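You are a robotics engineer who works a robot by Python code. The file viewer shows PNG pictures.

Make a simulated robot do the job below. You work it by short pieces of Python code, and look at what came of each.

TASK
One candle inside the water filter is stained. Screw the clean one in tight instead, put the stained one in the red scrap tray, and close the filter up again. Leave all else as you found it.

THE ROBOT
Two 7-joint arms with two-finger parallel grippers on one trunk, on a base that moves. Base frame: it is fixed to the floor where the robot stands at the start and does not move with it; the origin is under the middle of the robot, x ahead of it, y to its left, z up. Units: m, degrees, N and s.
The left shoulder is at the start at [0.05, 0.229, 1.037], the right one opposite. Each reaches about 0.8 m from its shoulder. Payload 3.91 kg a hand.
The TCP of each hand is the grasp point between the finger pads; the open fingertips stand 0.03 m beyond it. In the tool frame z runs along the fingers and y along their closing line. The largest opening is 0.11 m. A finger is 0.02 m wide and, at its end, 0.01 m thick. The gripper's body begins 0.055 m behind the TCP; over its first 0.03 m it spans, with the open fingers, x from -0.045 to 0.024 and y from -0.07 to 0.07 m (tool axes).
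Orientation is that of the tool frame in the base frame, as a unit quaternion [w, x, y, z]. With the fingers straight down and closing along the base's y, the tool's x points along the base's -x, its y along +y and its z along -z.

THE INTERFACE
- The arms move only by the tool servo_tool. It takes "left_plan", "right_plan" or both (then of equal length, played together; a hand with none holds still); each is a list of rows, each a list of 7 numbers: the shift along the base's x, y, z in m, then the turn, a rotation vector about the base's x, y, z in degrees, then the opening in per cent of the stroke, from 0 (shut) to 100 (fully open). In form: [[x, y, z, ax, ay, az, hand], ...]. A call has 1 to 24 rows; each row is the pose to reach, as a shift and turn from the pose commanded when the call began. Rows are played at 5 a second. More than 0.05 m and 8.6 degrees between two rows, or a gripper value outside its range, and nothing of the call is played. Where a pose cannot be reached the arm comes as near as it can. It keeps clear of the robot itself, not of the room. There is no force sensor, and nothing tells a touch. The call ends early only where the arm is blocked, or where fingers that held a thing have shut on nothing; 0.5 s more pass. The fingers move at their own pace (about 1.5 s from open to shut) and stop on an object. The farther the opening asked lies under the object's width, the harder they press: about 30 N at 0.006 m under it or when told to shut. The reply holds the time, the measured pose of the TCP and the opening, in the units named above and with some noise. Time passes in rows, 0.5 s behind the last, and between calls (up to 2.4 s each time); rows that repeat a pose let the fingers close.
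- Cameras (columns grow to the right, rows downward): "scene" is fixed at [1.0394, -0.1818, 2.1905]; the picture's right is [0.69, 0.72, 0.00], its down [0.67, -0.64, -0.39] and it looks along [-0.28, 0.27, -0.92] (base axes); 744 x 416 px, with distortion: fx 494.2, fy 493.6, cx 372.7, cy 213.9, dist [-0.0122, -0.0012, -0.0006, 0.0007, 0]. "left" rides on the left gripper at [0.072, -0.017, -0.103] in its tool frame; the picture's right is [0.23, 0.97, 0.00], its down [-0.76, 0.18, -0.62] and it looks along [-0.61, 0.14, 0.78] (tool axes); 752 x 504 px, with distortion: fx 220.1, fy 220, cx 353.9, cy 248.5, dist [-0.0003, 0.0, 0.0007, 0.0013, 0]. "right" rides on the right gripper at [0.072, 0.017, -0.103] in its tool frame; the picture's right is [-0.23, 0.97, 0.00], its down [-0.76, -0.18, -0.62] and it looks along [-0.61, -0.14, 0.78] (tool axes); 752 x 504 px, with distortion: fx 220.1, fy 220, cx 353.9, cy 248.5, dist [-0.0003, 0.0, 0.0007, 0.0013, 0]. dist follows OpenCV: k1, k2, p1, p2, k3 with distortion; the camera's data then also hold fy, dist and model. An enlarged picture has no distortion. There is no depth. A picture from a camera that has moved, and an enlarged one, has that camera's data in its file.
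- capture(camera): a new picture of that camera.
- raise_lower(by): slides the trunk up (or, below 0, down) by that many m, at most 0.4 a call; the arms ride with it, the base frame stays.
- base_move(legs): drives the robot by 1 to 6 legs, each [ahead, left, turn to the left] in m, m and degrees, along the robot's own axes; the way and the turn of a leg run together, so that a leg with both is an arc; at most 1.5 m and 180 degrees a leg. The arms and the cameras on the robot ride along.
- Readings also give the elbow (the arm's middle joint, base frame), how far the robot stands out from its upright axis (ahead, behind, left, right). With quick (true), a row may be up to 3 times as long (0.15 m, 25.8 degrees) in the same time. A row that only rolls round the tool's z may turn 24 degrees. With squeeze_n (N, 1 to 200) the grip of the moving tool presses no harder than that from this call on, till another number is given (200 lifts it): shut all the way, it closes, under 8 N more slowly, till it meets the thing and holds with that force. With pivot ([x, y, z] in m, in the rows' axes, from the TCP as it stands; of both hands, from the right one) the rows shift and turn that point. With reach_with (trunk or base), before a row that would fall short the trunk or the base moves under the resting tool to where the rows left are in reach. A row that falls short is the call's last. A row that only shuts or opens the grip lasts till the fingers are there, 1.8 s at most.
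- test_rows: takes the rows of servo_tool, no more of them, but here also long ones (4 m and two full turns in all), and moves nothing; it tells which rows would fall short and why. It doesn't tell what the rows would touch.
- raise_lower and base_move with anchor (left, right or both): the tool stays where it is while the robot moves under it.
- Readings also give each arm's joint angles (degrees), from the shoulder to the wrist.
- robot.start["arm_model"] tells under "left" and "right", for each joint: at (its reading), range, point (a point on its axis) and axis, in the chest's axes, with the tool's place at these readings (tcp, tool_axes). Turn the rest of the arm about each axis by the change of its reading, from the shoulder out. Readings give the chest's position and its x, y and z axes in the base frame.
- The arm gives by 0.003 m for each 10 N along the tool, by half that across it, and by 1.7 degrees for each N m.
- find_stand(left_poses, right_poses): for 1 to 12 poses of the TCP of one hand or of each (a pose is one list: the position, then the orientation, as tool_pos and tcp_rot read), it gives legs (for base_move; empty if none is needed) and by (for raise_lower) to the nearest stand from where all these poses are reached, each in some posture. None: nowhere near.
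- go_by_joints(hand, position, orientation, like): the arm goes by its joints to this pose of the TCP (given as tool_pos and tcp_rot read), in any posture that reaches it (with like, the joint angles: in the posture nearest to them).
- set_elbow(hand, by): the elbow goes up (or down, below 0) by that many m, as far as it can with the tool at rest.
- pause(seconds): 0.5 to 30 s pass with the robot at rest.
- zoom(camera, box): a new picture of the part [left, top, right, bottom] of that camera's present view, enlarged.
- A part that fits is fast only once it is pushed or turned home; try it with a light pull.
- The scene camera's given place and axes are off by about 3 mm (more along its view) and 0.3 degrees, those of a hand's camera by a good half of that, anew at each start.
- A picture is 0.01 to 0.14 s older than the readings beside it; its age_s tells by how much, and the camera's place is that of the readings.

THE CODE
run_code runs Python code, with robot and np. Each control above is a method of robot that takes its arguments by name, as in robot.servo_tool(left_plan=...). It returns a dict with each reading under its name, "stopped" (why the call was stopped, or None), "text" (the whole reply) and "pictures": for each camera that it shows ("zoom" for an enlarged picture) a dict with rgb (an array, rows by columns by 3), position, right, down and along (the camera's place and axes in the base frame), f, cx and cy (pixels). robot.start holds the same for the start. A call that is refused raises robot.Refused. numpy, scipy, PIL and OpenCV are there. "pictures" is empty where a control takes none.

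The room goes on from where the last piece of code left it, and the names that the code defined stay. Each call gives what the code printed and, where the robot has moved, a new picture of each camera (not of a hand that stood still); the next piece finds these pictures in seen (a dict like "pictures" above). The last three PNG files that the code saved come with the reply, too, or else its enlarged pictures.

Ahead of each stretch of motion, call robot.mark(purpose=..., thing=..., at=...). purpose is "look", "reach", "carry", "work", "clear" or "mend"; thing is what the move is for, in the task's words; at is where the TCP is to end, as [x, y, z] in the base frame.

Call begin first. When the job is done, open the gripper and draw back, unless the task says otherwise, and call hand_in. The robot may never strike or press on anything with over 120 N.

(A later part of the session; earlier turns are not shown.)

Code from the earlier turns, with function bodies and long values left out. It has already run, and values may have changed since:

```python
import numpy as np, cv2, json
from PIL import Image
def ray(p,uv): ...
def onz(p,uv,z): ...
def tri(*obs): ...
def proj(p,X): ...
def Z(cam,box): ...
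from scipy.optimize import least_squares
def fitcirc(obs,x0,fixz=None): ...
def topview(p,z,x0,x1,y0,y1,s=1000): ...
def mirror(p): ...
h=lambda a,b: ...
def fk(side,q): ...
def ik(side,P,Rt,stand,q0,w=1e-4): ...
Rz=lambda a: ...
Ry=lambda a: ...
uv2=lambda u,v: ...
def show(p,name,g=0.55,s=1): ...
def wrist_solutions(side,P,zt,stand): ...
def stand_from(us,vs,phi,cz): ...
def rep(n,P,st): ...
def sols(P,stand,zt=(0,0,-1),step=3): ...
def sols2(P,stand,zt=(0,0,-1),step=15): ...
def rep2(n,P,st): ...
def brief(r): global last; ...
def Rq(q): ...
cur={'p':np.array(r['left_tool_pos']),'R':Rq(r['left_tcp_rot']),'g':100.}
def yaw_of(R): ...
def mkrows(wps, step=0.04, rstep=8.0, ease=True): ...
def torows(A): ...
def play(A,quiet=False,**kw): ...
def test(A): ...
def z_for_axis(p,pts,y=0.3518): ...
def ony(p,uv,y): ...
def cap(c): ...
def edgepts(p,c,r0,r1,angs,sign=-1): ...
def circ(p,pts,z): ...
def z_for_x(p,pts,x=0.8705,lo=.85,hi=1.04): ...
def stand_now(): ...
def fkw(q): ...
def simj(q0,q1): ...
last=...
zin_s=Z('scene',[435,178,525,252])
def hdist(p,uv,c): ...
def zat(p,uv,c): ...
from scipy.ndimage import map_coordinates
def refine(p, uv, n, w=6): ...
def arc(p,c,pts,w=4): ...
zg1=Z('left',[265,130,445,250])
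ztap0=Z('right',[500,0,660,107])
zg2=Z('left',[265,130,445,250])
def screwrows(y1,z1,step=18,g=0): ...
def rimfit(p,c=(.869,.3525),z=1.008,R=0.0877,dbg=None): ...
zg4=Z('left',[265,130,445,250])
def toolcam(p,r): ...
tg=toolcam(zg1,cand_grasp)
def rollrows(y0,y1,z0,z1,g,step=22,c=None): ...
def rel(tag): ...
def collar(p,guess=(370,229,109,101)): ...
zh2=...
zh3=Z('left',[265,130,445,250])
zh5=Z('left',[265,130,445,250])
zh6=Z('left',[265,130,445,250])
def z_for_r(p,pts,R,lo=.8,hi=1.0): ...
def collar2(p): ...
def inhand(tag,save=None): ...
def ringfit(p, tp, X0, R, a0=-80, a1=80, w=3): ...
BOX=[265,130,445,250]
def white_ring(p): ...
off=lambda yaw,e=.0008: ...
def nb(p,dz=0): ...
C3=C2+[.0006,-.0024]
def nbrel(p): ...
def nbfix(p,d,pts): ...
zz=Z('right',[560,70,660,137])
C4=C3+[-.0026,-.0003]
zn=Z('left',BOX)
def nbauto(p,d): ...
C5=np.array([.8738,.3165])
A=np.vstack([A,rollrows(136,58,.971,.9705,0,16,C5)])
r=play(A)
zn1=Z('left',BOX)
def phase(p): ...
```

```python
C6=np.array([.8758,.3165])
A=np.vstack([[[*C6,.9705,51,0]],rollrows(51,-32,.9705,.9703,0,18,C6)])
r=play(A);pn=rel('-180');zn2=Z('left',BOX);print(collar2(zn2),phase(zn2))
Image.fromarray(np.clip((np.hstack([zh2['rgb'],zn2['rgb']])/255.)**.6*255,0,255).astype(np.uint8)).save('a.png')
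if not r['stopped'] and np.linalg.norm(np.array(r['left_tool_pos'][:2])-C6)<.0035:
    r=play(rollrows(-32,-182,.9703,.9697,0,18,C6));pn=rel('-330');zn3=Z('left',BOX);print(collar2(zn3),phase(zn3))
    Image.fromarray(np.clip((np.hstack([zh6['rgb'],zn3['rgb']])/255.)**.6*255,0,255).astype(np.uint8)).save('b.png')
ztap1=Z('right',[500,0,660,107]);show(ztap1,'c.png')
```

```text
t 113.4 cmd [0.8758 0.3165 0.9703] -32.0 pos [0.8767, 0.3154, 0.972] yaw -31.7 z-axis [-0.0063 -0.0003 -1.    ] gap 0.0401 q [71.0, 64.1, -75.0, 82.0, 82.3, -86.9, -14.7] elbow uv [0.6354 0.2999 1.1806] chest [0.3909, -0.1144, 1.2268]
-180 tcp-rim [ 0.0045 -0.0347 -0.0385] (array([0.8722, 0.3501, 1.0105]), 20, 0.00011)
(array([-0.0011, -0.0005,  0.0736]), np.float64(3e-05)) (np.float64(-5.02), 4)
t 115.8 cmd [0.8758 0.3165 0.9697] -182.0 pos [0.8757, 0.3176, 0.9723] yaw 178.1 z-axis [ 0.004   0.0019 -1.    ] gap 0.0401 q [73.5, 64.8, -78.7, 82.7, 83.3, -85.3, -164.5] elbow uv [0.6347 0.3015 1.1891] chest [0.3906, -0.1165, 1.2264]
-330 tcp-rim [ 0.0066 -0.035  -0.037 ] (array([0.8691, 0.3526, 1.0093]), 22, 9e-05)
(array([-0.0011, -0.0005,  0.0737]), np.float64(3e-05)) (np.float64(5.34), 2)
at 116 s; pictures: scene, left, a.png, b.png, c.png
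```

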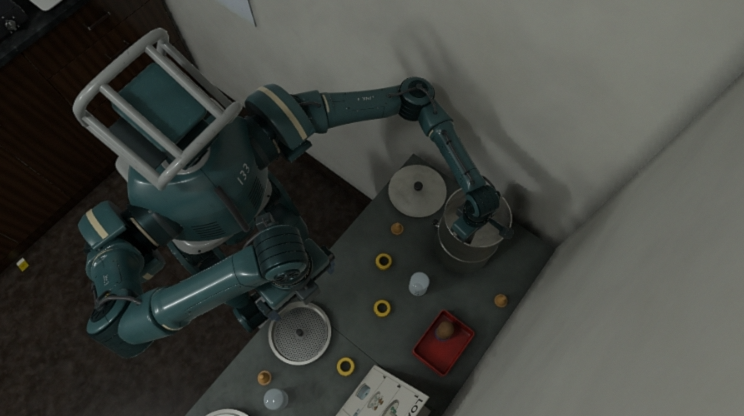

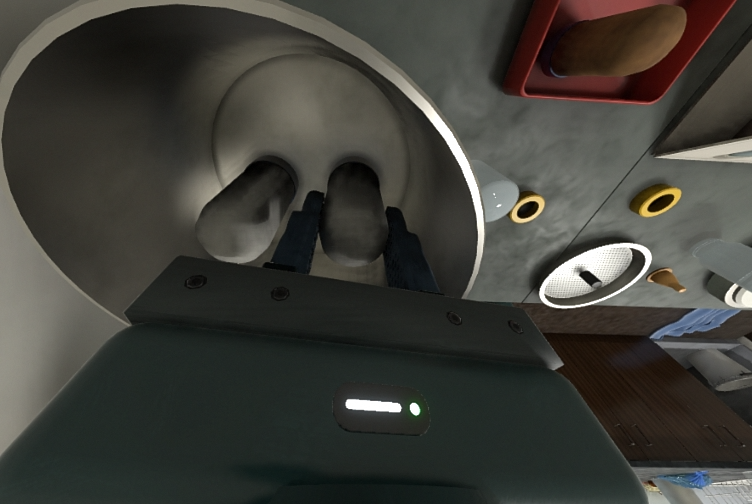

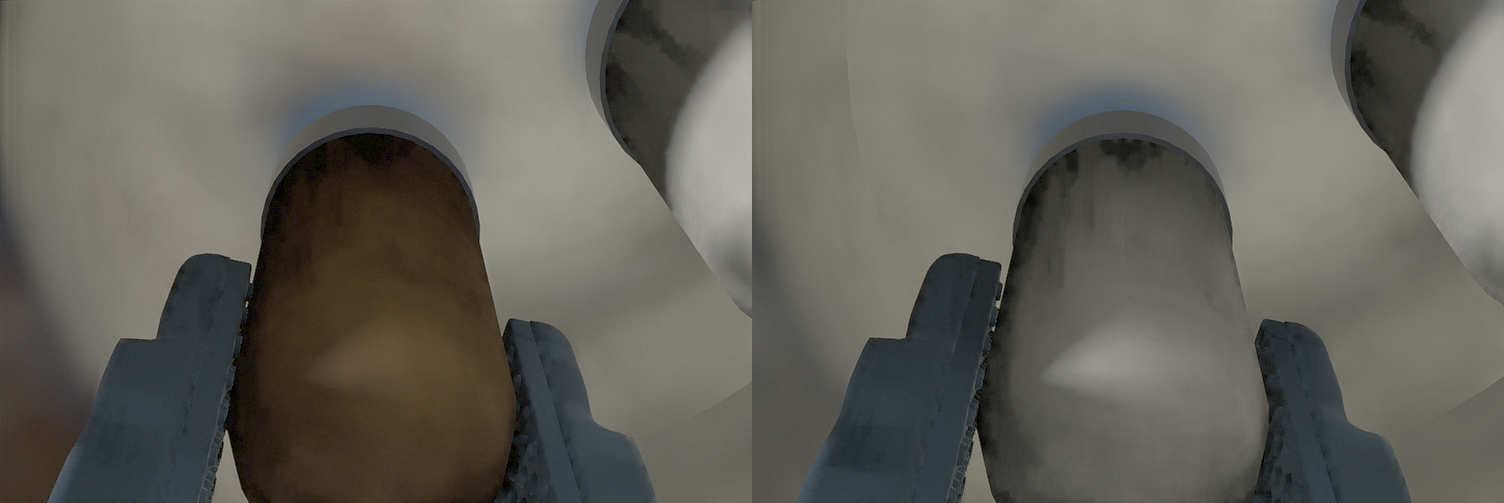

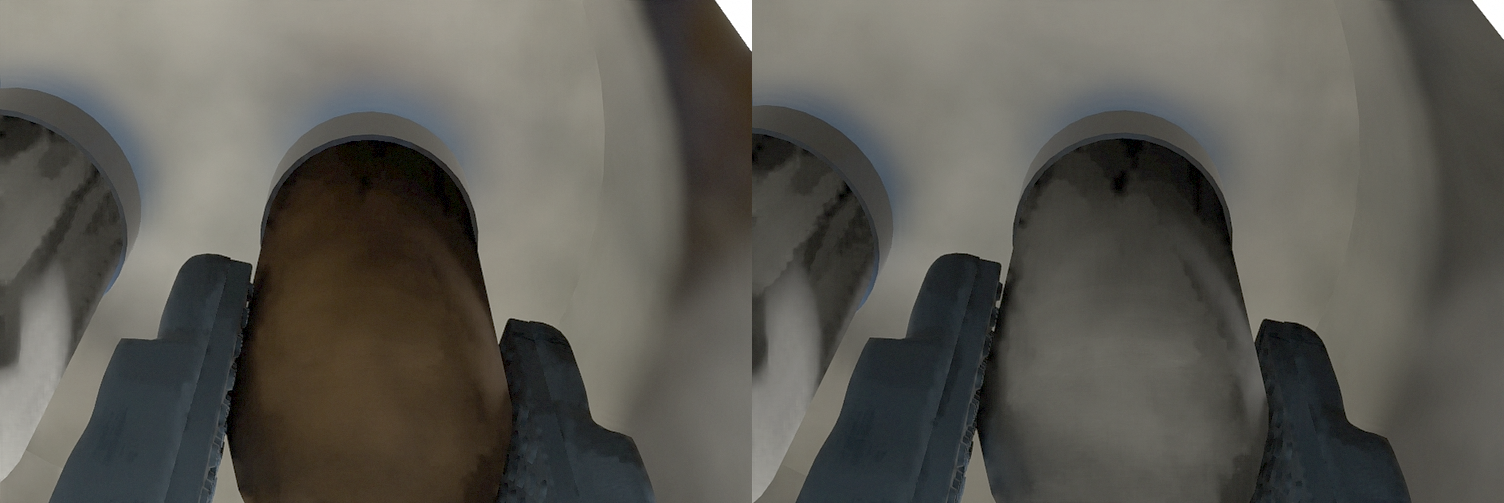

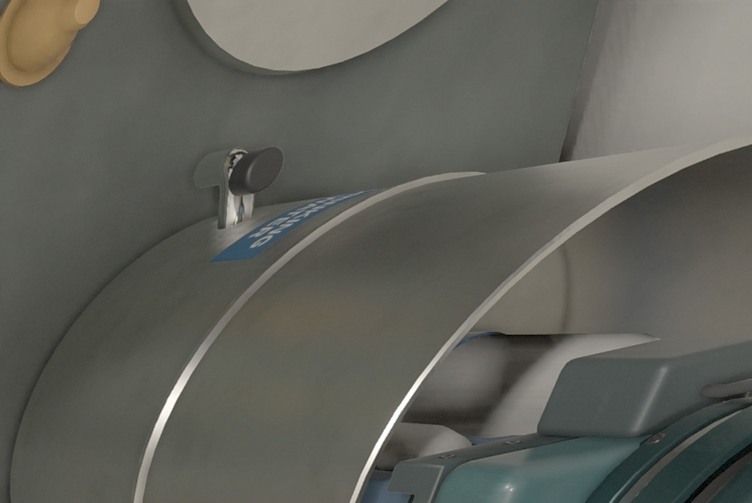

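```python
def phase(p,n=36):
    X=collar2(p)[0];base=np.arctan2(tg['position'][1]-X[1],tg['position'][0]-X[0]);an=base+np.radians(np.arange(-75,76,1.))
    P=X+.022*np.c_[np.cos(an),np.sin(an),0*an];uv=proj(tg,P);nn=uv-proj(tg,X)
    Q=np.array([onz(tg,refine(p,a,b,1.5),X[2]) for a,b in zip(uv,nn)])-X;th=np.arctan2(Q[:,1],Q[:,0]);rr=np.hypot(Q[:,0],Q[:,1]);rr=rr-np.polyval(np.polyfit(th,rr,4),th)
    c=(rr*np.exp(1j*n*th)).mean();return round(float(np.degrees(np.angle(c))/n),2),round(abs(c)*1e6)
print([(n,phase(zg1,n)) for n in (32,34,36,38,40)]);print([phase(p) for p in (zg1,zg2,zg4,zn,zn2,zn3)])
def tap(save=None):
    p=Z('right',[500,0,660,107]);out=[]
    for (x0,y0,x1,y1) in ((240,130,305,188),(0,10,100,90)):
        T=cv2.cvtColor(ztap0['rgb'][y0:y1,x0:x1],cv2.COLOR_RGB2GRAY);m=cv2.matchTemplate(cv2.copyMakeBorder(cv2.cvtColor(p['rgb'][:300,:500],cv2.COLOR_RGB2GRAY),10,0,10,0,cv2.BORDER_REPLICATE),T,cv2.TM_CCOEFF_NORMED)
        _,v,_,l=cv2.minMaxLoc(m);out.append((l[0]-10-x0,l[1]-10-y0,round(v,2)))
    d=onz(ztap0,(272+out[0][0]-out[1][0],158+out[0][1]-out[1][1]),.815)-onz(ztap0,(272,158),.815)
    if save: show(p,save)
    print('tap px',out,'moved',d[:2]);return d[:2]
tap()
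C6=np.array([.8762,.3168])
r=play(np.vstack([[[*C6,.9705,-182,0],[*C6,.9705,-182,47]],rollrows(-182,148,.9705,.9705,47,22,C6)]));pn=rel('wound')
zo=Z('left',BOX);show(zo,'a.png',.6);print(collar2(zo));tap('c.png')
```

```text
[(32, (-4.43, 2)), (34, (-0.13, 4)), (36, (-0.62, 17)), (38, (-1.56, 3)), (40, (3.29, 2))]
[(-0.62, 17), (-0.68, 17), (-0.69, 16), (-1.7, 15), (-1.72, 15), (-1.73, 17)]
tap px [(-15, 11, 0.91), (0, 1, 0.99)] moved [ 0.0021 -0.0056]
t 119.9 cmd [0.8762 0.3168 0.9705] 148.0 pos [0.8775, 0.3181, 0.9698] yaw 148.1 z-axis [ 0.0014 -0.0025 -1.    ] gap 0.0513 q [67.1, 63.9, -69.7, 82.3, 80.4, -88.2, 164.8] elbow uv [0.6316 0.3021 1.1743] chest [0.3919, -0.1137, 1.2265]
wound tcp-rim [ 0.0069 -0.0343 -0.0386] (array([0.8706, 0.3524, 1.0084]), 27, 6e-05)
(array([-0.0016, -0.0003,  0.0724]), np.float64(3e-05))
tap px [(-15, 10, 0.91), (0, 0, 0.99)] moved [ 0.0021 -0.0056]
at 120 s; pictures: scene, left, a.png, c.png
```

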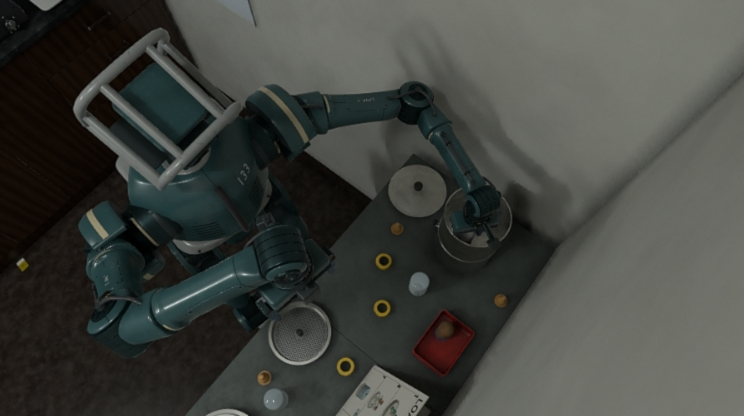

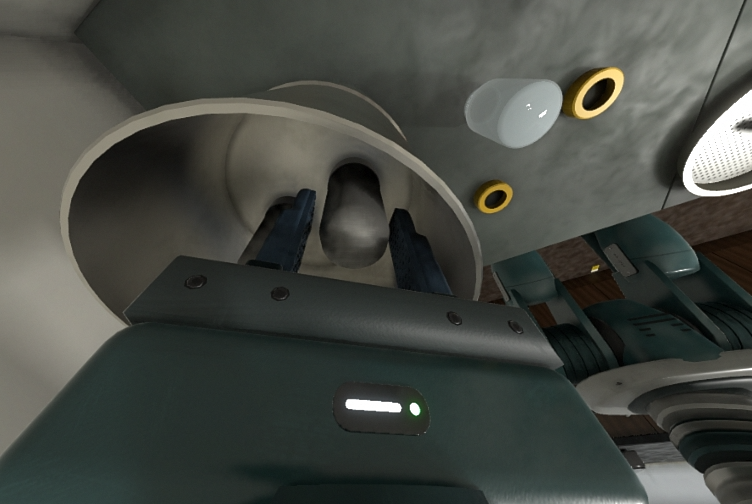

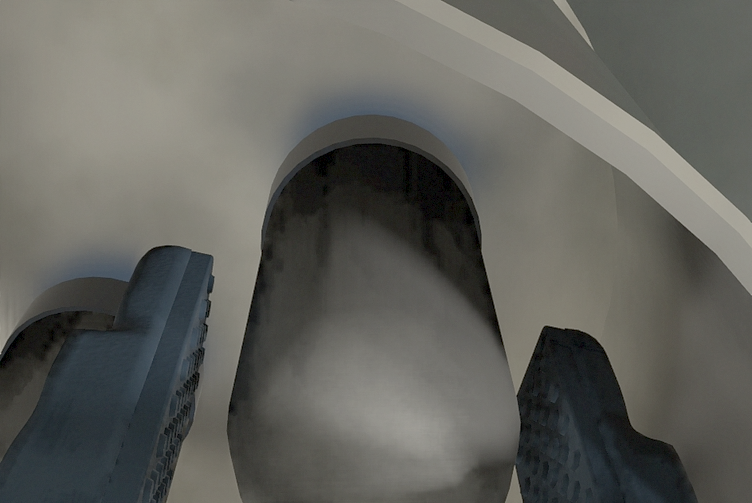

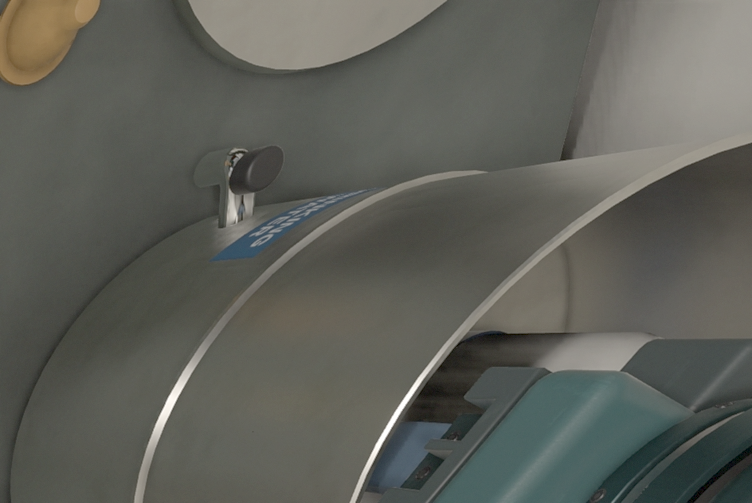

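```python
r=play(np.vstack([[[*C6,.9705,148,0]],rollrows(148,-182,.9705,.968,0,20,C6)]),squeeze_n=45);pn=rel('-660');zn4=Z('left',BOX);print(collar2(zn4),phase(zo),phase(zn4))
d=tap()
if not r['stopped'] and np.linalg.norm(d-[.0021,-.0056])<.003:
    r=play(np.vstack([[[*C6,.969,-182,0],[*C6,.969,-182,47]],rollrows(-182,148,.969,.9695,47,22,C6)]));pn=rel('wound')
    zo=Z('left',BOX);show(zo,'a.png',.6);print(collar2(zo),phase(zo));tap('c.png')
```

```text
t 124.5 cmd [0.8762 0.3168 0.968 ] -182.0 pos [0.8769, 0.316, 0.9687] yaw 177.7 z-axis [ 0.004  -0.0021 -1.    ] gap 0.0403 q [72.5, 64.6, -77.7, 82.3, 83.2, -85.2, -165.2] elbow uv [0.6323 0.3001 1.1849] chest [0.3918, -0.1141, 1.227]
-660 tcp-rim [ 0.0079 -0.0373 -0.0406] (array([0.869 , 0.3533, 1.0093]), 21, 0.00011)
(array([-0.0017, -0.0008,  0.0725]), np.float64(3e-05)) (-1.56, 15) (-1.65, 16)
tap px [(-15, 10, 0.92), (0, 0, 1.0)] moved [ 0.0021 -0.0056]
t 128.6 cmd [0.8762 0.3168 0.9695] 148.0 pos [0.8763, 0.3172, 0.9684] yaw 148.1 z-axis [ 0.0019 -0.0006 -1.    ] gap 0.0511 q [66.2, 63.8, -68.7, 82.3, 79.8, -88.3, 164.8] elbow uv [0.6338 0.3012 1.1727] chest [0.3919, -0.1136, 1.2268]
wound tcp-rim [ 0.0063 -0.0341 -0.0419] (array([0.87  , 0.3513, 1.0103]), 31, 7e-05)
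(array([-0.0012, -0.    ,  0.0722]), np.float64(3e-05)) (-1.07, 16)
tap px [(-15, 10, 0.92), (0, 0, 1.0)] moved [ 0.0021 -0.0056]
at 129 s; pictures: scene, a.png, c.png
```

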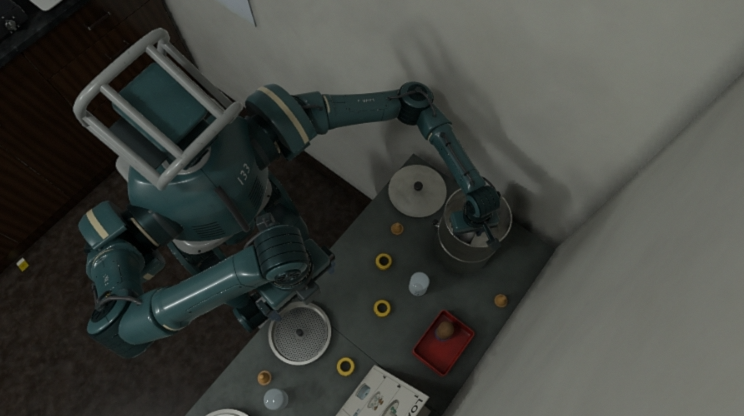

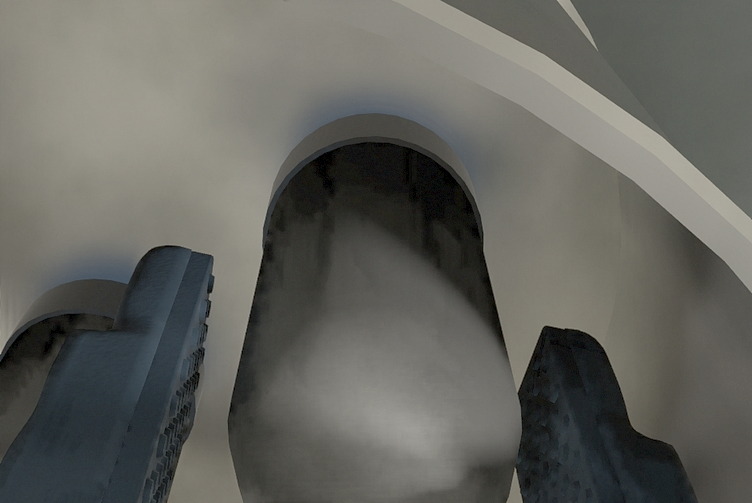

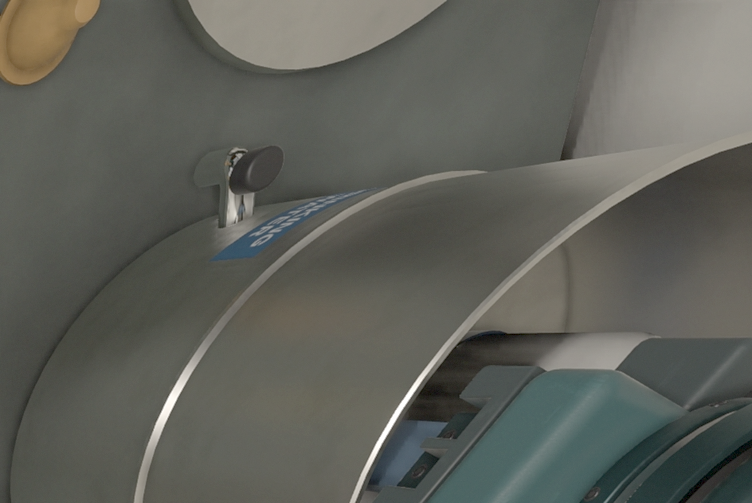

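```python
D0=np.array([.0021,-.0056])
def state(tag):
    d=tap();yw=(yaw_of(Rq(last['left_tcp_rot']))-cur['yaw']+180)%360-180
    p=Z('left',BOX);print('  ',tag,'yaw lag %.1f'%yw,'pos',last['left_tool_pos'],'gap',last['left_finger_gap'],'phase',phase(p));return np.linalg.norm(d-D0)>.002 or yw>1.5 or bool(last['stopped']),p
r=play(np.vstack([[[*C6,.9695,148,0]],rollrows(148,-122,.9695,.966,0,20,C6)]),squeeze_n=45);hit,p=state(930)
for y in (-137,-152,-167,-182):
    if hit: break
    r=play([[*C6,.966,y+7.5,0],[*C6,.966,y,0]],quiet=True);hit,p=state(660+148-y)
show(p,'a.png',.6);print(collar2(p));pn=rel('end');tap('c.png')
```

```text
t 132.4 cmd [0.8762 0.3168 0.966 ] -122.0 pos [0.8765, 0.317, 0.9676] yaw -122.0 z-axis [ 0.  0. -1.] gap 0.0404 q [72.3, 64.4, -77.7, 82.1, 83.0, -85.3, -104.9] elbow uv [0.6343 0.3007 1.1831] chest [0.3902, -0.1148, 1.2255]
tap px [(-15, 11, 0.91), (0, 1, 0.99)] moved [ 0.0021 -0.0056]
   930 yaw lag -0.0 pos [0.8765, 0.317, 0.9676] gap 0.0404 phase (-1.16, 16)
tap px [(-15, 11, 0.9), (0, 1, 0.99)] moved [ 0.0021 -0.0056]
   945 yaw lag -0.2 pos [0.8764, 0.317, 0.9676] gap 0.0404 phase (-1.21, 17)
tap px [(-15, 11, 0.9), (0, 1, 0.99)] moved [ 0.0021 -0.0056]
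   960 yaw lag -0.3 pos [0.8763, 0.3171, 0.9675] gap 0.0404 phase (-1.13, 17)
tap px [(-15, 11, 0.9), (0, 1, 0.99)] moved [ 0.0021 -0.0056]
   975 yaw lag 0.1 pos [0.8763, 0.3172, 0.9674] gap 0.0404 phase (-1.16, 17)
tap px [(-15, 11, 0.9), (0, 1, 0.99)] moved [ 0.0021 -0.0056]
   990 yaw lag -0.2 pos [0.8763, 0.3172, 0.9673] gap 0.0404 phase (-1.04, 16)
(array([-0.0012, -0.0008,  0.0724]), np.float64(3e-05))
end tcp-rim [ 0.0075 -0.0363 -0.0447] (array([0.8688, 0.3535, 1.012 ]), 18, 0.0001)
tap px [(-15, 11, 0.9), (0, 1, 0.99)] moved [ 0.0021 -0.0056]
at 135 s; pictures: scene, left, a.png, c.png
```

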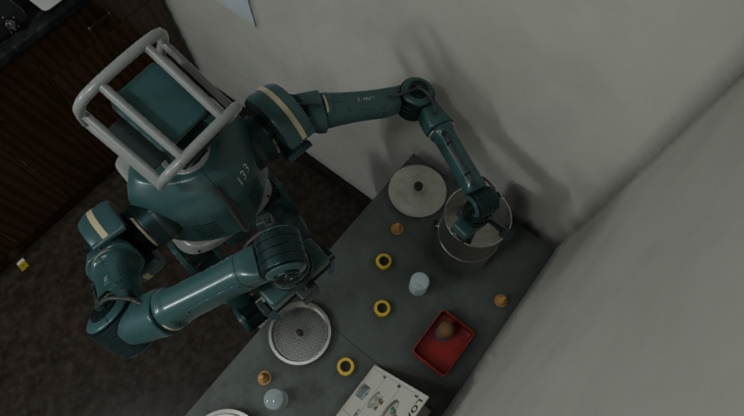

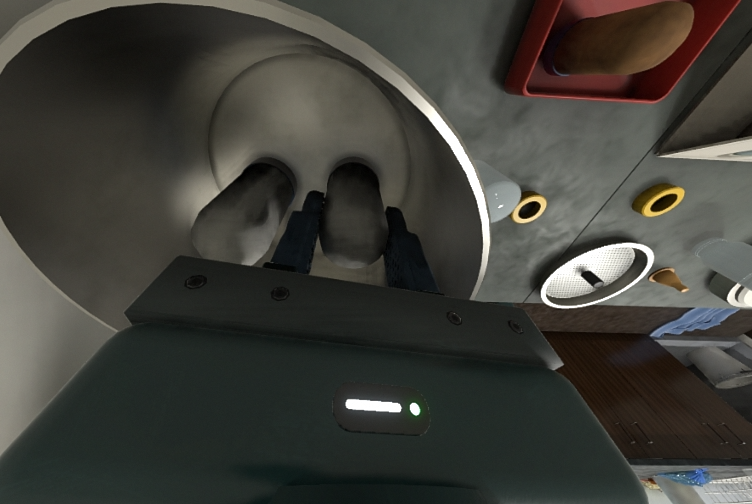

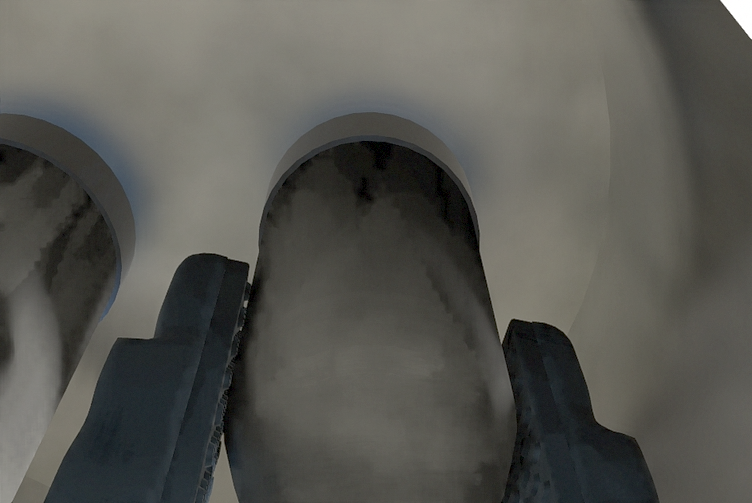

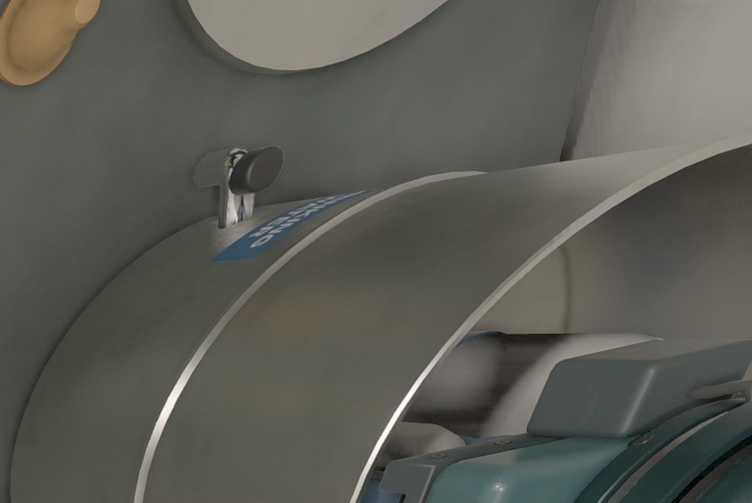

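```python
r=play(np.vstack([[[*C6,.9675,-182,0],[*C6,.9675,-182,47]],rollrows(-182,15,.9675,.9685,47,22,C6),[[*C6,.9685,15,0]]]),squeeze_n=45)
hit,p=state(990);ph0=phase(p)[0];print(collar2(p));y=15
while not hit and y>-165:
    y-=13
    r=play([[*C6,.9665 if y==2 else .965,y+6.5,0],[*C6,.965,y,0]],quiet=True);hit,p=state(990+15-y)
    ph=phase(p)
    if ph[1]>10 and abs((ph[0]-ph0+5)%10-5)>1.2: print('slip');hit=True
show(p,'a.png',.6);print(collar2(p));pn=rel('end');tap('c.png')
```

```text
t 139.2 cmd [0.8762 0.3168 0.9685] 15.0 pos [0.8771, 0.3169, 0.9672] yaw 15.2 z-axis [-0.002  -0.0003 -1.    ] gap 0.0393 q [68.5, 63.9, -72.3, 82.1, 81.0, -87.1, 32.1] elbow uv [0.6338 0.3009 1.1745] chest [0.3904, -0.1137, 1.2281]
tap px [(-15, 10, 0.92), (0, 0, 1.0)] moved [ 0.0021 -0.0056]
   990 yaw lag 0.2 pos [0.8771, 0.3169, 0.9672] gap 0.0393 phase (-3.87, 14)
(array([-0.001 , -0.0008,  0.0733]), np.float64(3e-05))
tap px [(-15, 11, 0.91), (0, 1, 0.99)] moved [ 0.0021 -0.0056]
   1003 yaw lag 0.1 pos [0.8771, 0.3168, 0.9671] gap 0.0393 phase (-4.14, 5)
tap px [(-15, 11, 0.9), (0, 1, 0.99)] moved [ 0.0021 -0.0056]
   1016 yaw lag 0.3 pos [0.8771, 0.3167, 0.967] gap 0.0393 phase (-1.78, 12)
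slip
(array([ 0.0013, -0.0018,  0.0786]), np.float64(0.0002))
end tcp-rim [ 0.0062 -0.036  -0.0453] (array([0.8709, 0.3527, 1.0123]), 13, 7e-05)
tap px [(-15, 11, 0.9), (0, 1, 0.99)] moved [ 0.0021 -0.0056]
at 141 s; pictures: scene, left, a.png, c.png
```

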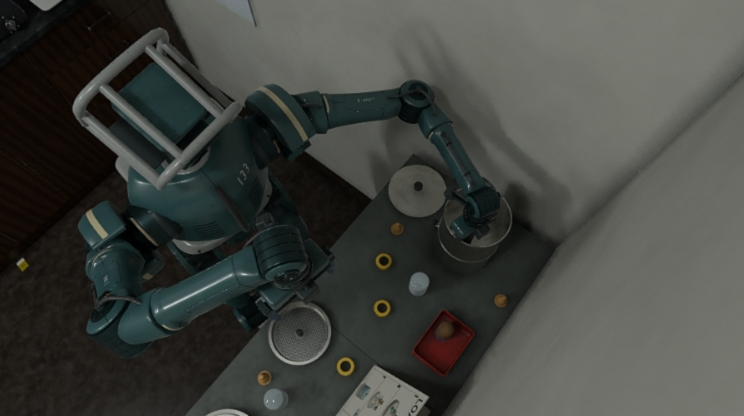

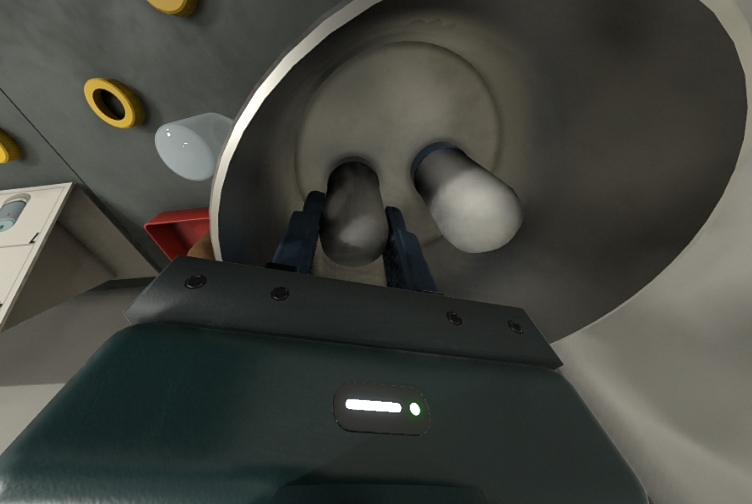

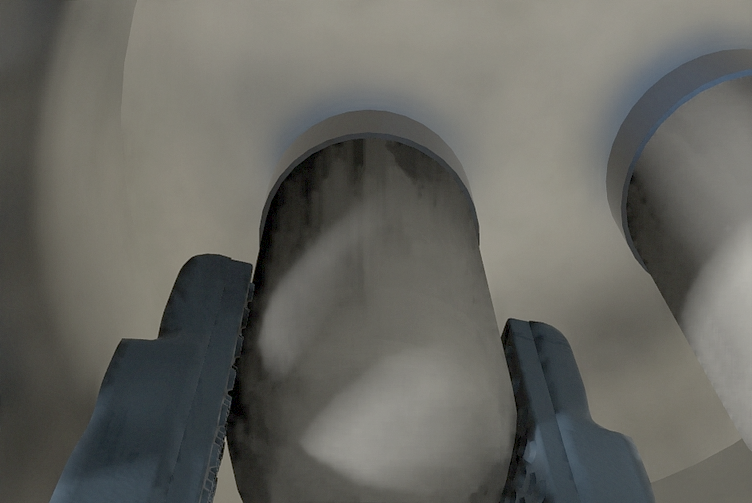

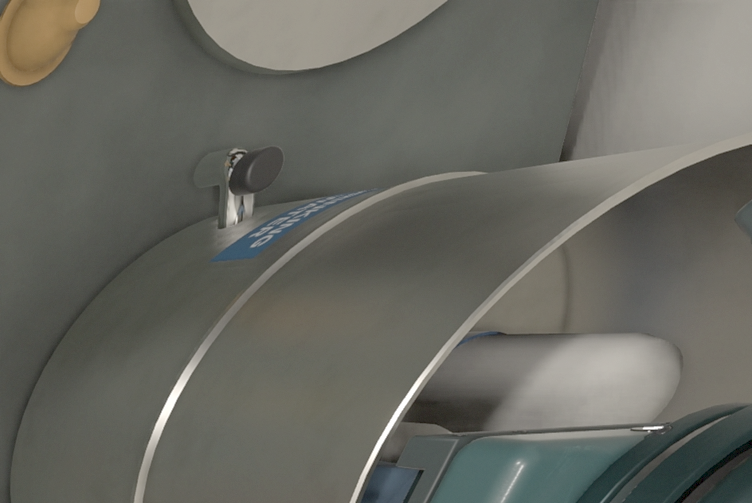

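```python
XF=np.array([-0.001,-0.0008,0.0733])
def phase(p,n=36):
    X,e=ringfit(p,tg,XF,.022,-75,75,1.5);base=np.arctan2(tg['position'][1]-X[1],tg['position'][0]-X[0]);an=base+np.radians(np.arange(-75,76,1.))
    P=X+.022*np.c_[np.cos(an),np.sin(an),0*an];uv=proj(tg,P);nn=uv-proj(tg,X)
    Q=np.array([onz(tg,refine(p,a,b,1.5),X[2]) for a,b in zip(uv,nn)])-X;th=np.arctan2(Q[:,1],Q[:,0]);rr=np.hypot(Q[:,0],Q[:,1])-.022
    k=abs(rr)<.00013;th,rr=th[k],rr[k];rr=rr-np.polyval(np.polyfit(th,rr,4),th)
    c=(rr*np.exp(1j*n*th)).mean();return round(float(np.degrees(np.angle(c))/n),2),round(abs(c)*1e6),int(k.sum()),X
print(ph0,phase(p))
```

```text
-3.87 (-3.91, 15, 151, array([-0.001 , -0.0008,  0.0732]))
at 141 s; pictures: none, as the robot has not moved
```

```python
hit=False;y=cur['yaw']
while not hit and y>-165:
    y-=13
    r=play([[*C6,.965,y+6.5,0],[*C6,.965,y,0]],quiet=True);hit,p=state(990+15-y)
    ph=phase(p)
    if ph[1]>10 and abs((ph[0]-ph0+5)%10-5)>1.2: print('slip');hit=True
show(p,'a.png',.6);tap('c.png')
```

```text
tap px [(-15, 11, 0.91), (0, 1, 0.99)] moved [ 0.0021 -0.0056]
   1029.0 yaw lag 0.2 pos [0.8771, 0.3166, 0.967] gap 0.0393 phase (-4.06, 15, 151, array([-0.001 , -0.0008,  0.0732]))
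tap px [(-15, 10, 0.91), (0, 1, 0.99)] moved [ 0.0017 -0.0057]
   1042.0 yaw lag 0.3 pos [0.877, 0.3165, 0.9669] gap 0.0393 phase (-3.99, 16, 151, array([-0.001 , -0.0008,  0.0732]))
tap px [(-15, 10, 0.92), (0, 0, 0.99)] moved [ 0.0021 -0.0056]
   1055.0 yaw lag 0.2 pos [0.8769, 0.3164, 0.9669] gap 0.0393 phase (-3.99, 15, 151, array([-0.001 , -0.0008,  0.0732]))
tap px [(-16, 11, 0.9), (0, 1, 0.99)] moved [ 0.002  -0.0061]
   1068.0 yaw lag 0.6 pos [0.8768, 0.3164, 0.9668] gap 0.0393 phase (-3.97, 15, 151, array([-0.001 , -0.0008,  0.0732]))
tap px [(-15, 11, 0.9), (0, 1, 0.99)] moved [ 0.0021 -0.0056]
   1081.0 yaw lag 0.9 pos [0.8762, 0.3162, 0.9671] gap 0.0397 phase (-4.64, 16, 151, array([-0.0009, -0.0008,  0.0733]))
tap px [(-15, 11, 0.9), (0, 1, 0.99)] moved [ 0.0021 -0.0056]
   1094.0 yaw lag 1.6 pos [0.876, 0.3167, 0.9666] gap 0.0404 phase (3.23, 16, 151, array([-0.0015, -0.0006,  0.0726]))
slip
tap px [(-15, 11, 0.9), (0, 1, 0.99)] moved [ 0.0021 -0.0056]
at 145 s; pictures: scene, left, a.png, c.png
```

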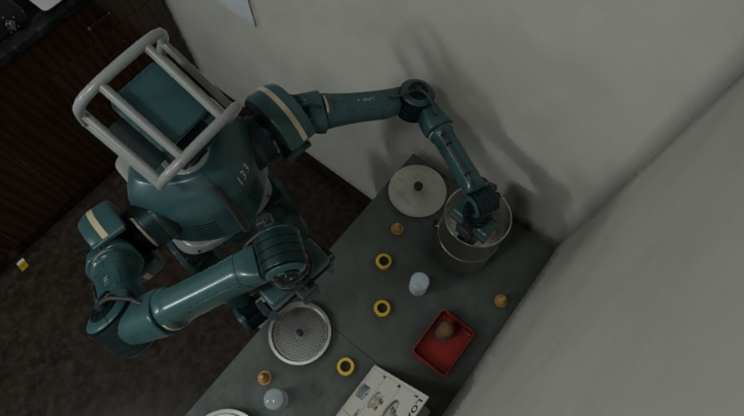

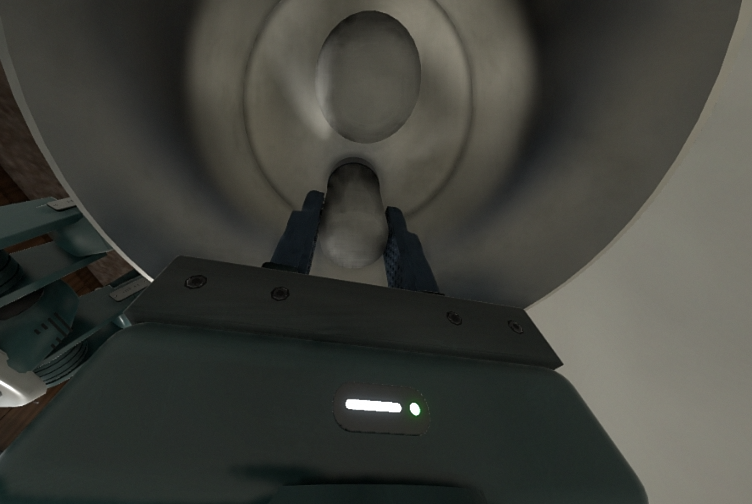

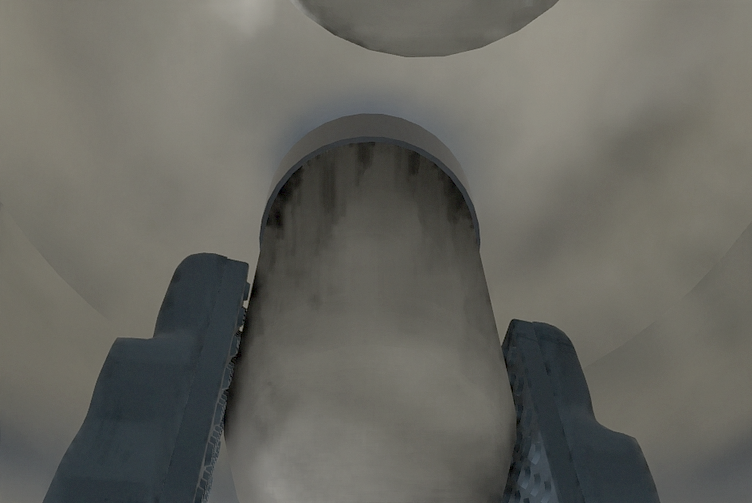

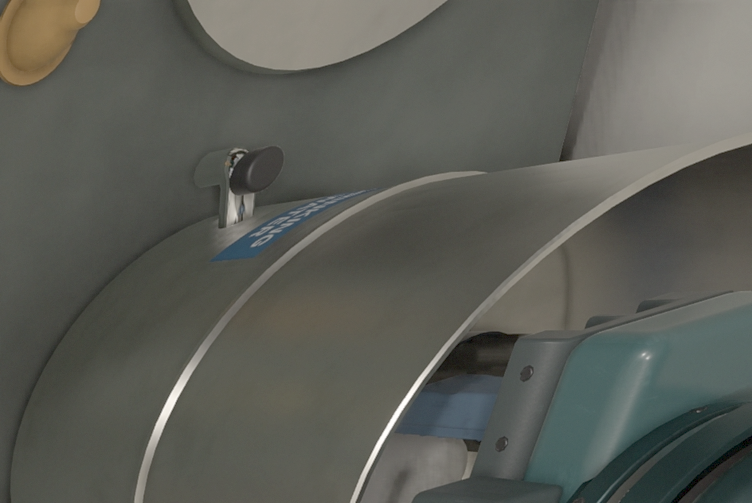

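```python
XF=np.array([-.0015,-.0006,.0726]);y=cur['yaw']
r=play([[*C6,.965,y-5,0]]);hit,p=state('last')
r=play([[*C6,.9705,y-3.5,0]]);hit,p=state('pull')
```

```text
t 145.5 cmd [0.8762 0.3168 0.965 ] -94.0 pos [0.8757, 0.3161, 0.9667] yaw -92.7 z-axis [ 0.0001  0.0028 -1.    ] gap 0.0405 q [71.2, 64.3, -76.3, 82.2, 82.3, -85.7, -75.6] elbow uv [0.6347 0.3005 1.1812] chest [0.3904, -0.1144, 1.2258]
tap px [(-15, 10, 0.91), (0, 1, 0.99)] moved [ 0.0017 -0.0057]
   last yaw lag 1.3 pos [0.8757, 0.3161, 0.9667] gap 0.0405 phase (-2.16, 15, 151, array([-0.0019, -0.0008,  0.0725]))
t 146.1 cmd [0.8762 0.3168 0.9705] -92.5 pos [0.8757, 0.3161, 0.9667] yaw -92.7 z-axis [ 0.0001  0.0028 -1.    ] gap 0.0402 q [71.2, 64.4, -76.1, 82.5, 82.3, -85.8, -75.4] elbow uv [0.6347 0.3005 1.1812] chest [0.3914, -0.1156, 1.2271]
tap px [(-14, 9, 0.93), (0, 0, 0.99)] moved [ 0.0018 -0.0053]
   pull yaw lag -0.2 pos [0.8757, 0.3161, 0.9667] gap 0.0402 phase (-2.17, 15, 151, array([-0.0019, -0.0008,  0.0725]))
at 146 s; pictures: scene, left, 300_zoom.png, 302_zoom.png, 303_zoom.png
```

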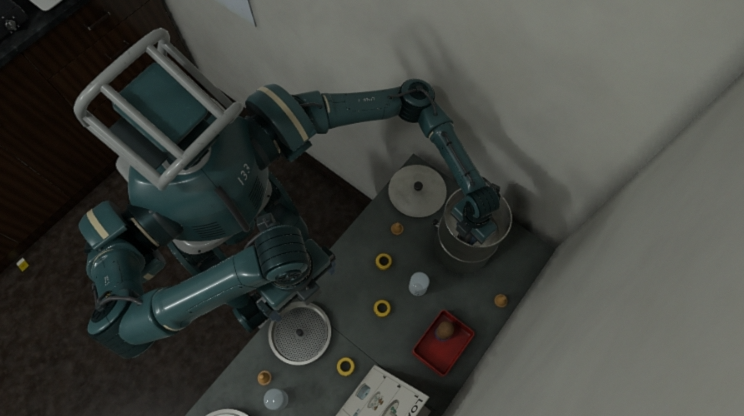

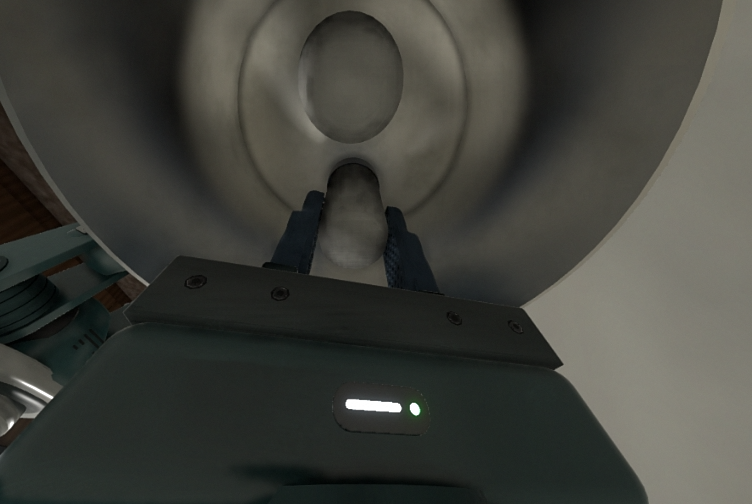

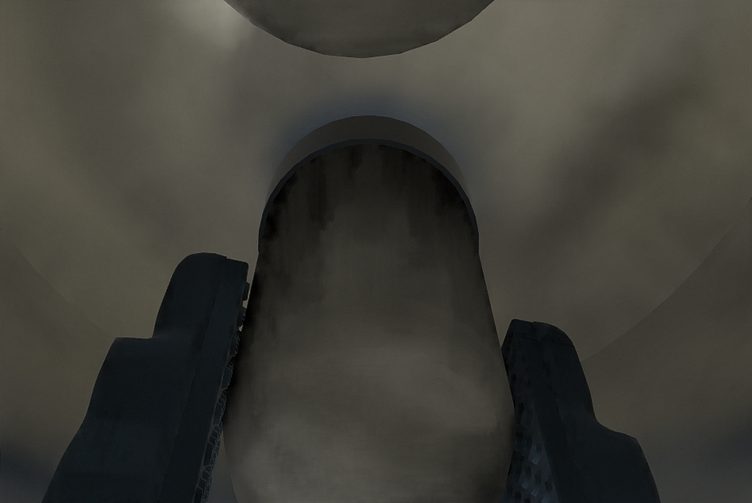

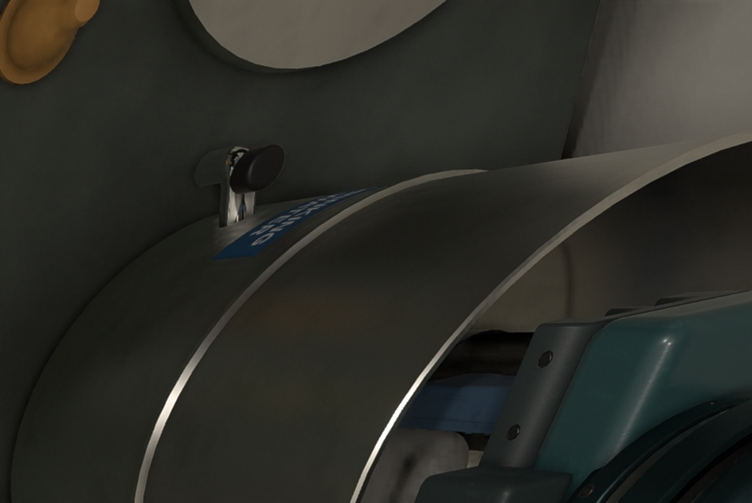

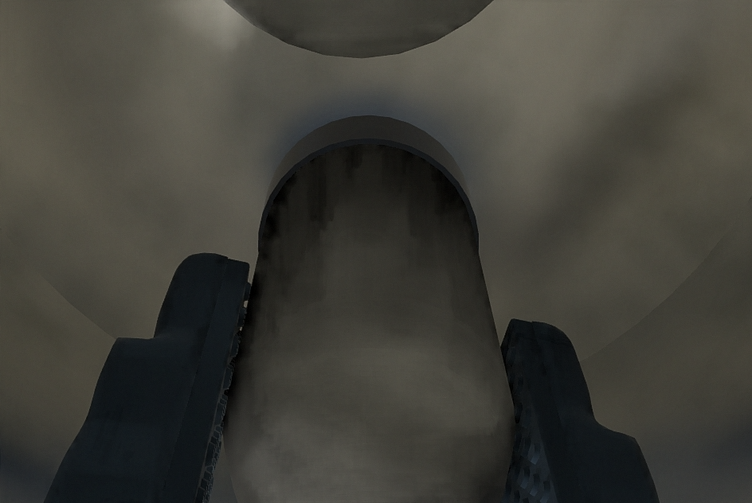

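```python
y=cur['yaw'];C7=np.array([.8758,.3163])
robot.mark(purpose='clear',thing='clean candle',at=[*map(float,C7),1.06])
r=play([[*C7,.968,y,0],[*C7,.968,y,50]]+[[*C7,z,y+a,50] for z,a in ((.974,0),(.992,0),(1.018,3),(1.045,10),(1.062,18))])
zz=Z('left',[250,40,470,230]);show(zz,'a.png',.7);zdone=zz;rel('above')
zz=Z('right',[540,15,720,150]);show(zz,'b.png')
def emul(wps,dx,dy,dth):
    c=np.array([.391,-.114,0]);return [(Rz(-dth)@(np.array(p)-c-[dx,dy,0])+c,yy-dth,g) for p,yy,g in wps]
F=[.8705,.352];L=[.648,.384]
wps=[([*F,1.09],0,45),([.72,.37,1.085],0,45),([*L,1.0],0,45),([*L,.82],0,45),([*L,1.0],0,45),([.66,.383,1.07],0,45),([.72,.375,1.10],0,45),([*F,1.10],0,45),([*F,1.06],0,45)]
for d in ((0,0,0),(0,-.07,0),(-.02,-.06,10),(0,-.06,20),(.02,-.05,25)):
    A=np.array([[*p,yy,g] for p,yy,g in emul(wps,*d)]);print(d);test(A)
```

```text
t 148.0 cmd [0.8758 0.3163 1.062 ] -74.5 pos [0.8757, 0.3171, 1.0616] yaw -74.6 z-axis [-0.0036  0.0052 -1.    ] gap 0.0552 q [81.5, 65.1, -73.4, 84.0, 85.1, -98.7, -56.6] elbow uv [0.6344 0.3007 1.2088] chest [0.3905, -0.1151, 1.2252]
above tcp-rim [ 0.0074 -0.0348  0.0539] (array([0.8683, 0.3519, 1.0077]), 26, 0.00019)
(0, 0, 0)
every row is in reach
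(0, -0.07, 0)
every row is in reach
(-0.02, -0.06, 10)
every row is in reach
(0, -0.06, 20)
every row is in reach
(0.02, -0.05, 25)
every row is in reach
at 148 s; pictures: scene, left, a.png, b.png
```

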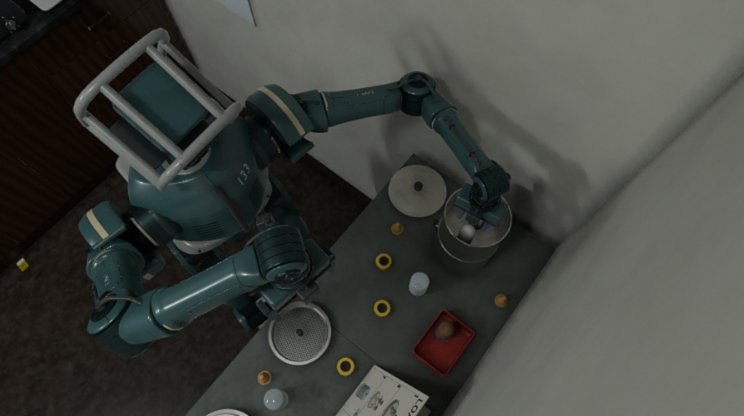

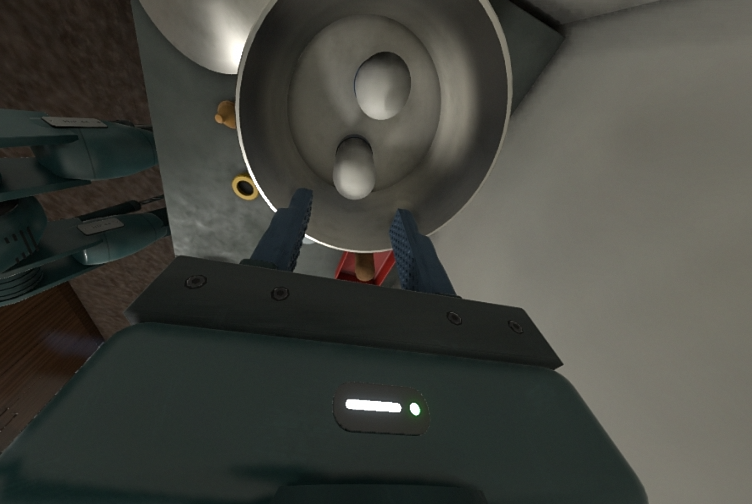

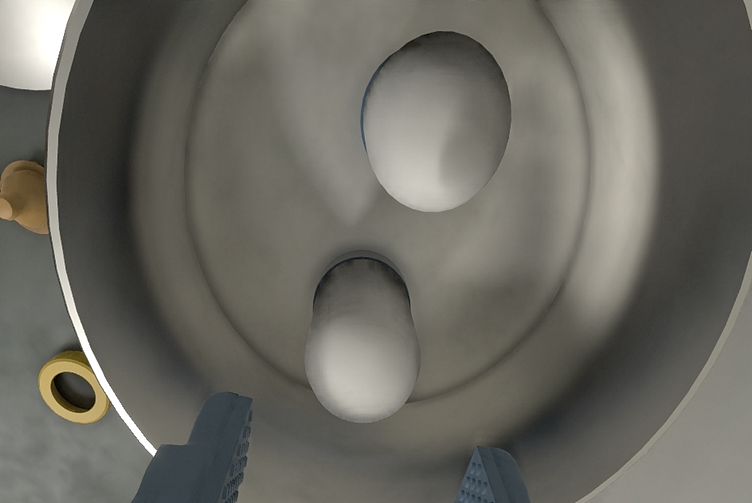

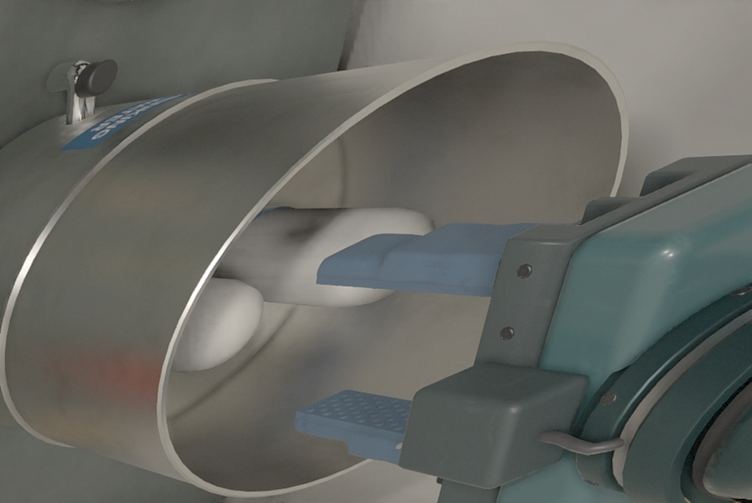

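```python
SV=np.array([.735,-.175])
A=mkrows([([.84,.17,1.055],-45,45),([.76,-.10,.93],-5,38),([*SV,.875],0,36),([*SV,.84],0,36)]);print(len(A))
if test(A):
    robot.mark(purpose='reach',thing='sieve of the water filter',at=[*map(float,SV),0.794])
    r=play(A)
    zp2=Z('left',[290,145,416,229]);show(zp2,'a.png',.7);zp2_r=r
zin_s2=Z('scene',[435,178,525,252]);show(zin_s2,'b.png')
def srim(p):
    pts=[];g=cv2.GaussianBlur(p['rgb'].astype(np.float32).mean(2),(0,0),1.2)
    for a in np.radians(list(range(20,260,6))):
        P=np.array([.8712+.0845*np.cos(a),.3518+.0845*np.sin(a),1.0206]);
        c=np.array([361,212]);uv=np.array([361+186*np.cos(a),212+170*np.sin(a)]);n=(uv-c)/np.linalg.norm(uv-c)
        t=np.arange(-14,14,.2);v=map_coordinates(g,[uv[1]+t*n[1],uv[0]+t*n[0]],order=1);k=np.convolve(v,np.r_[-np.ones(15),np.ones(30),-np.ones(15)],'valid');pts.append(uv+n*t[np.argmax(k)+30])
    f=lambda q:np.array([np.hypot(*(onz(p,u,1.0206)[:2]-q[:2]))-q[2] for u in pts]);s=least_squares(f,[.871,.352,.085],loss='cauchy',f_scale=2e-4);return s.x,np.median(abs(s.fun))
print(srim(zin_s),srim(zin_s2))
```

```text
16
every row is in reach
t 151.8 cmd [ 0.735 -0.175  0.84 ] 0.0 pos [0.733, -0.1753, 0.8386] yaw 0.0 z-axis [-0.002  0.006 -1.   ] gap 0.0399 q [57.3, 4.9, -91.5, 90.5, 57.5, -86.5, 87.0] elbow uv [0.7125 0.0231 1.0557] chest [0.3912, -0.1157, 1.2261]
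(array([0.8708, 0.3511, 0.0848]), np.float64(0.00015281339229591961)) (array([0.8718, 0.3501, 0.0849]), np.float64(0.0001683270006698559))
at 152 s; pictures: scene, left, a.png, b.png
```

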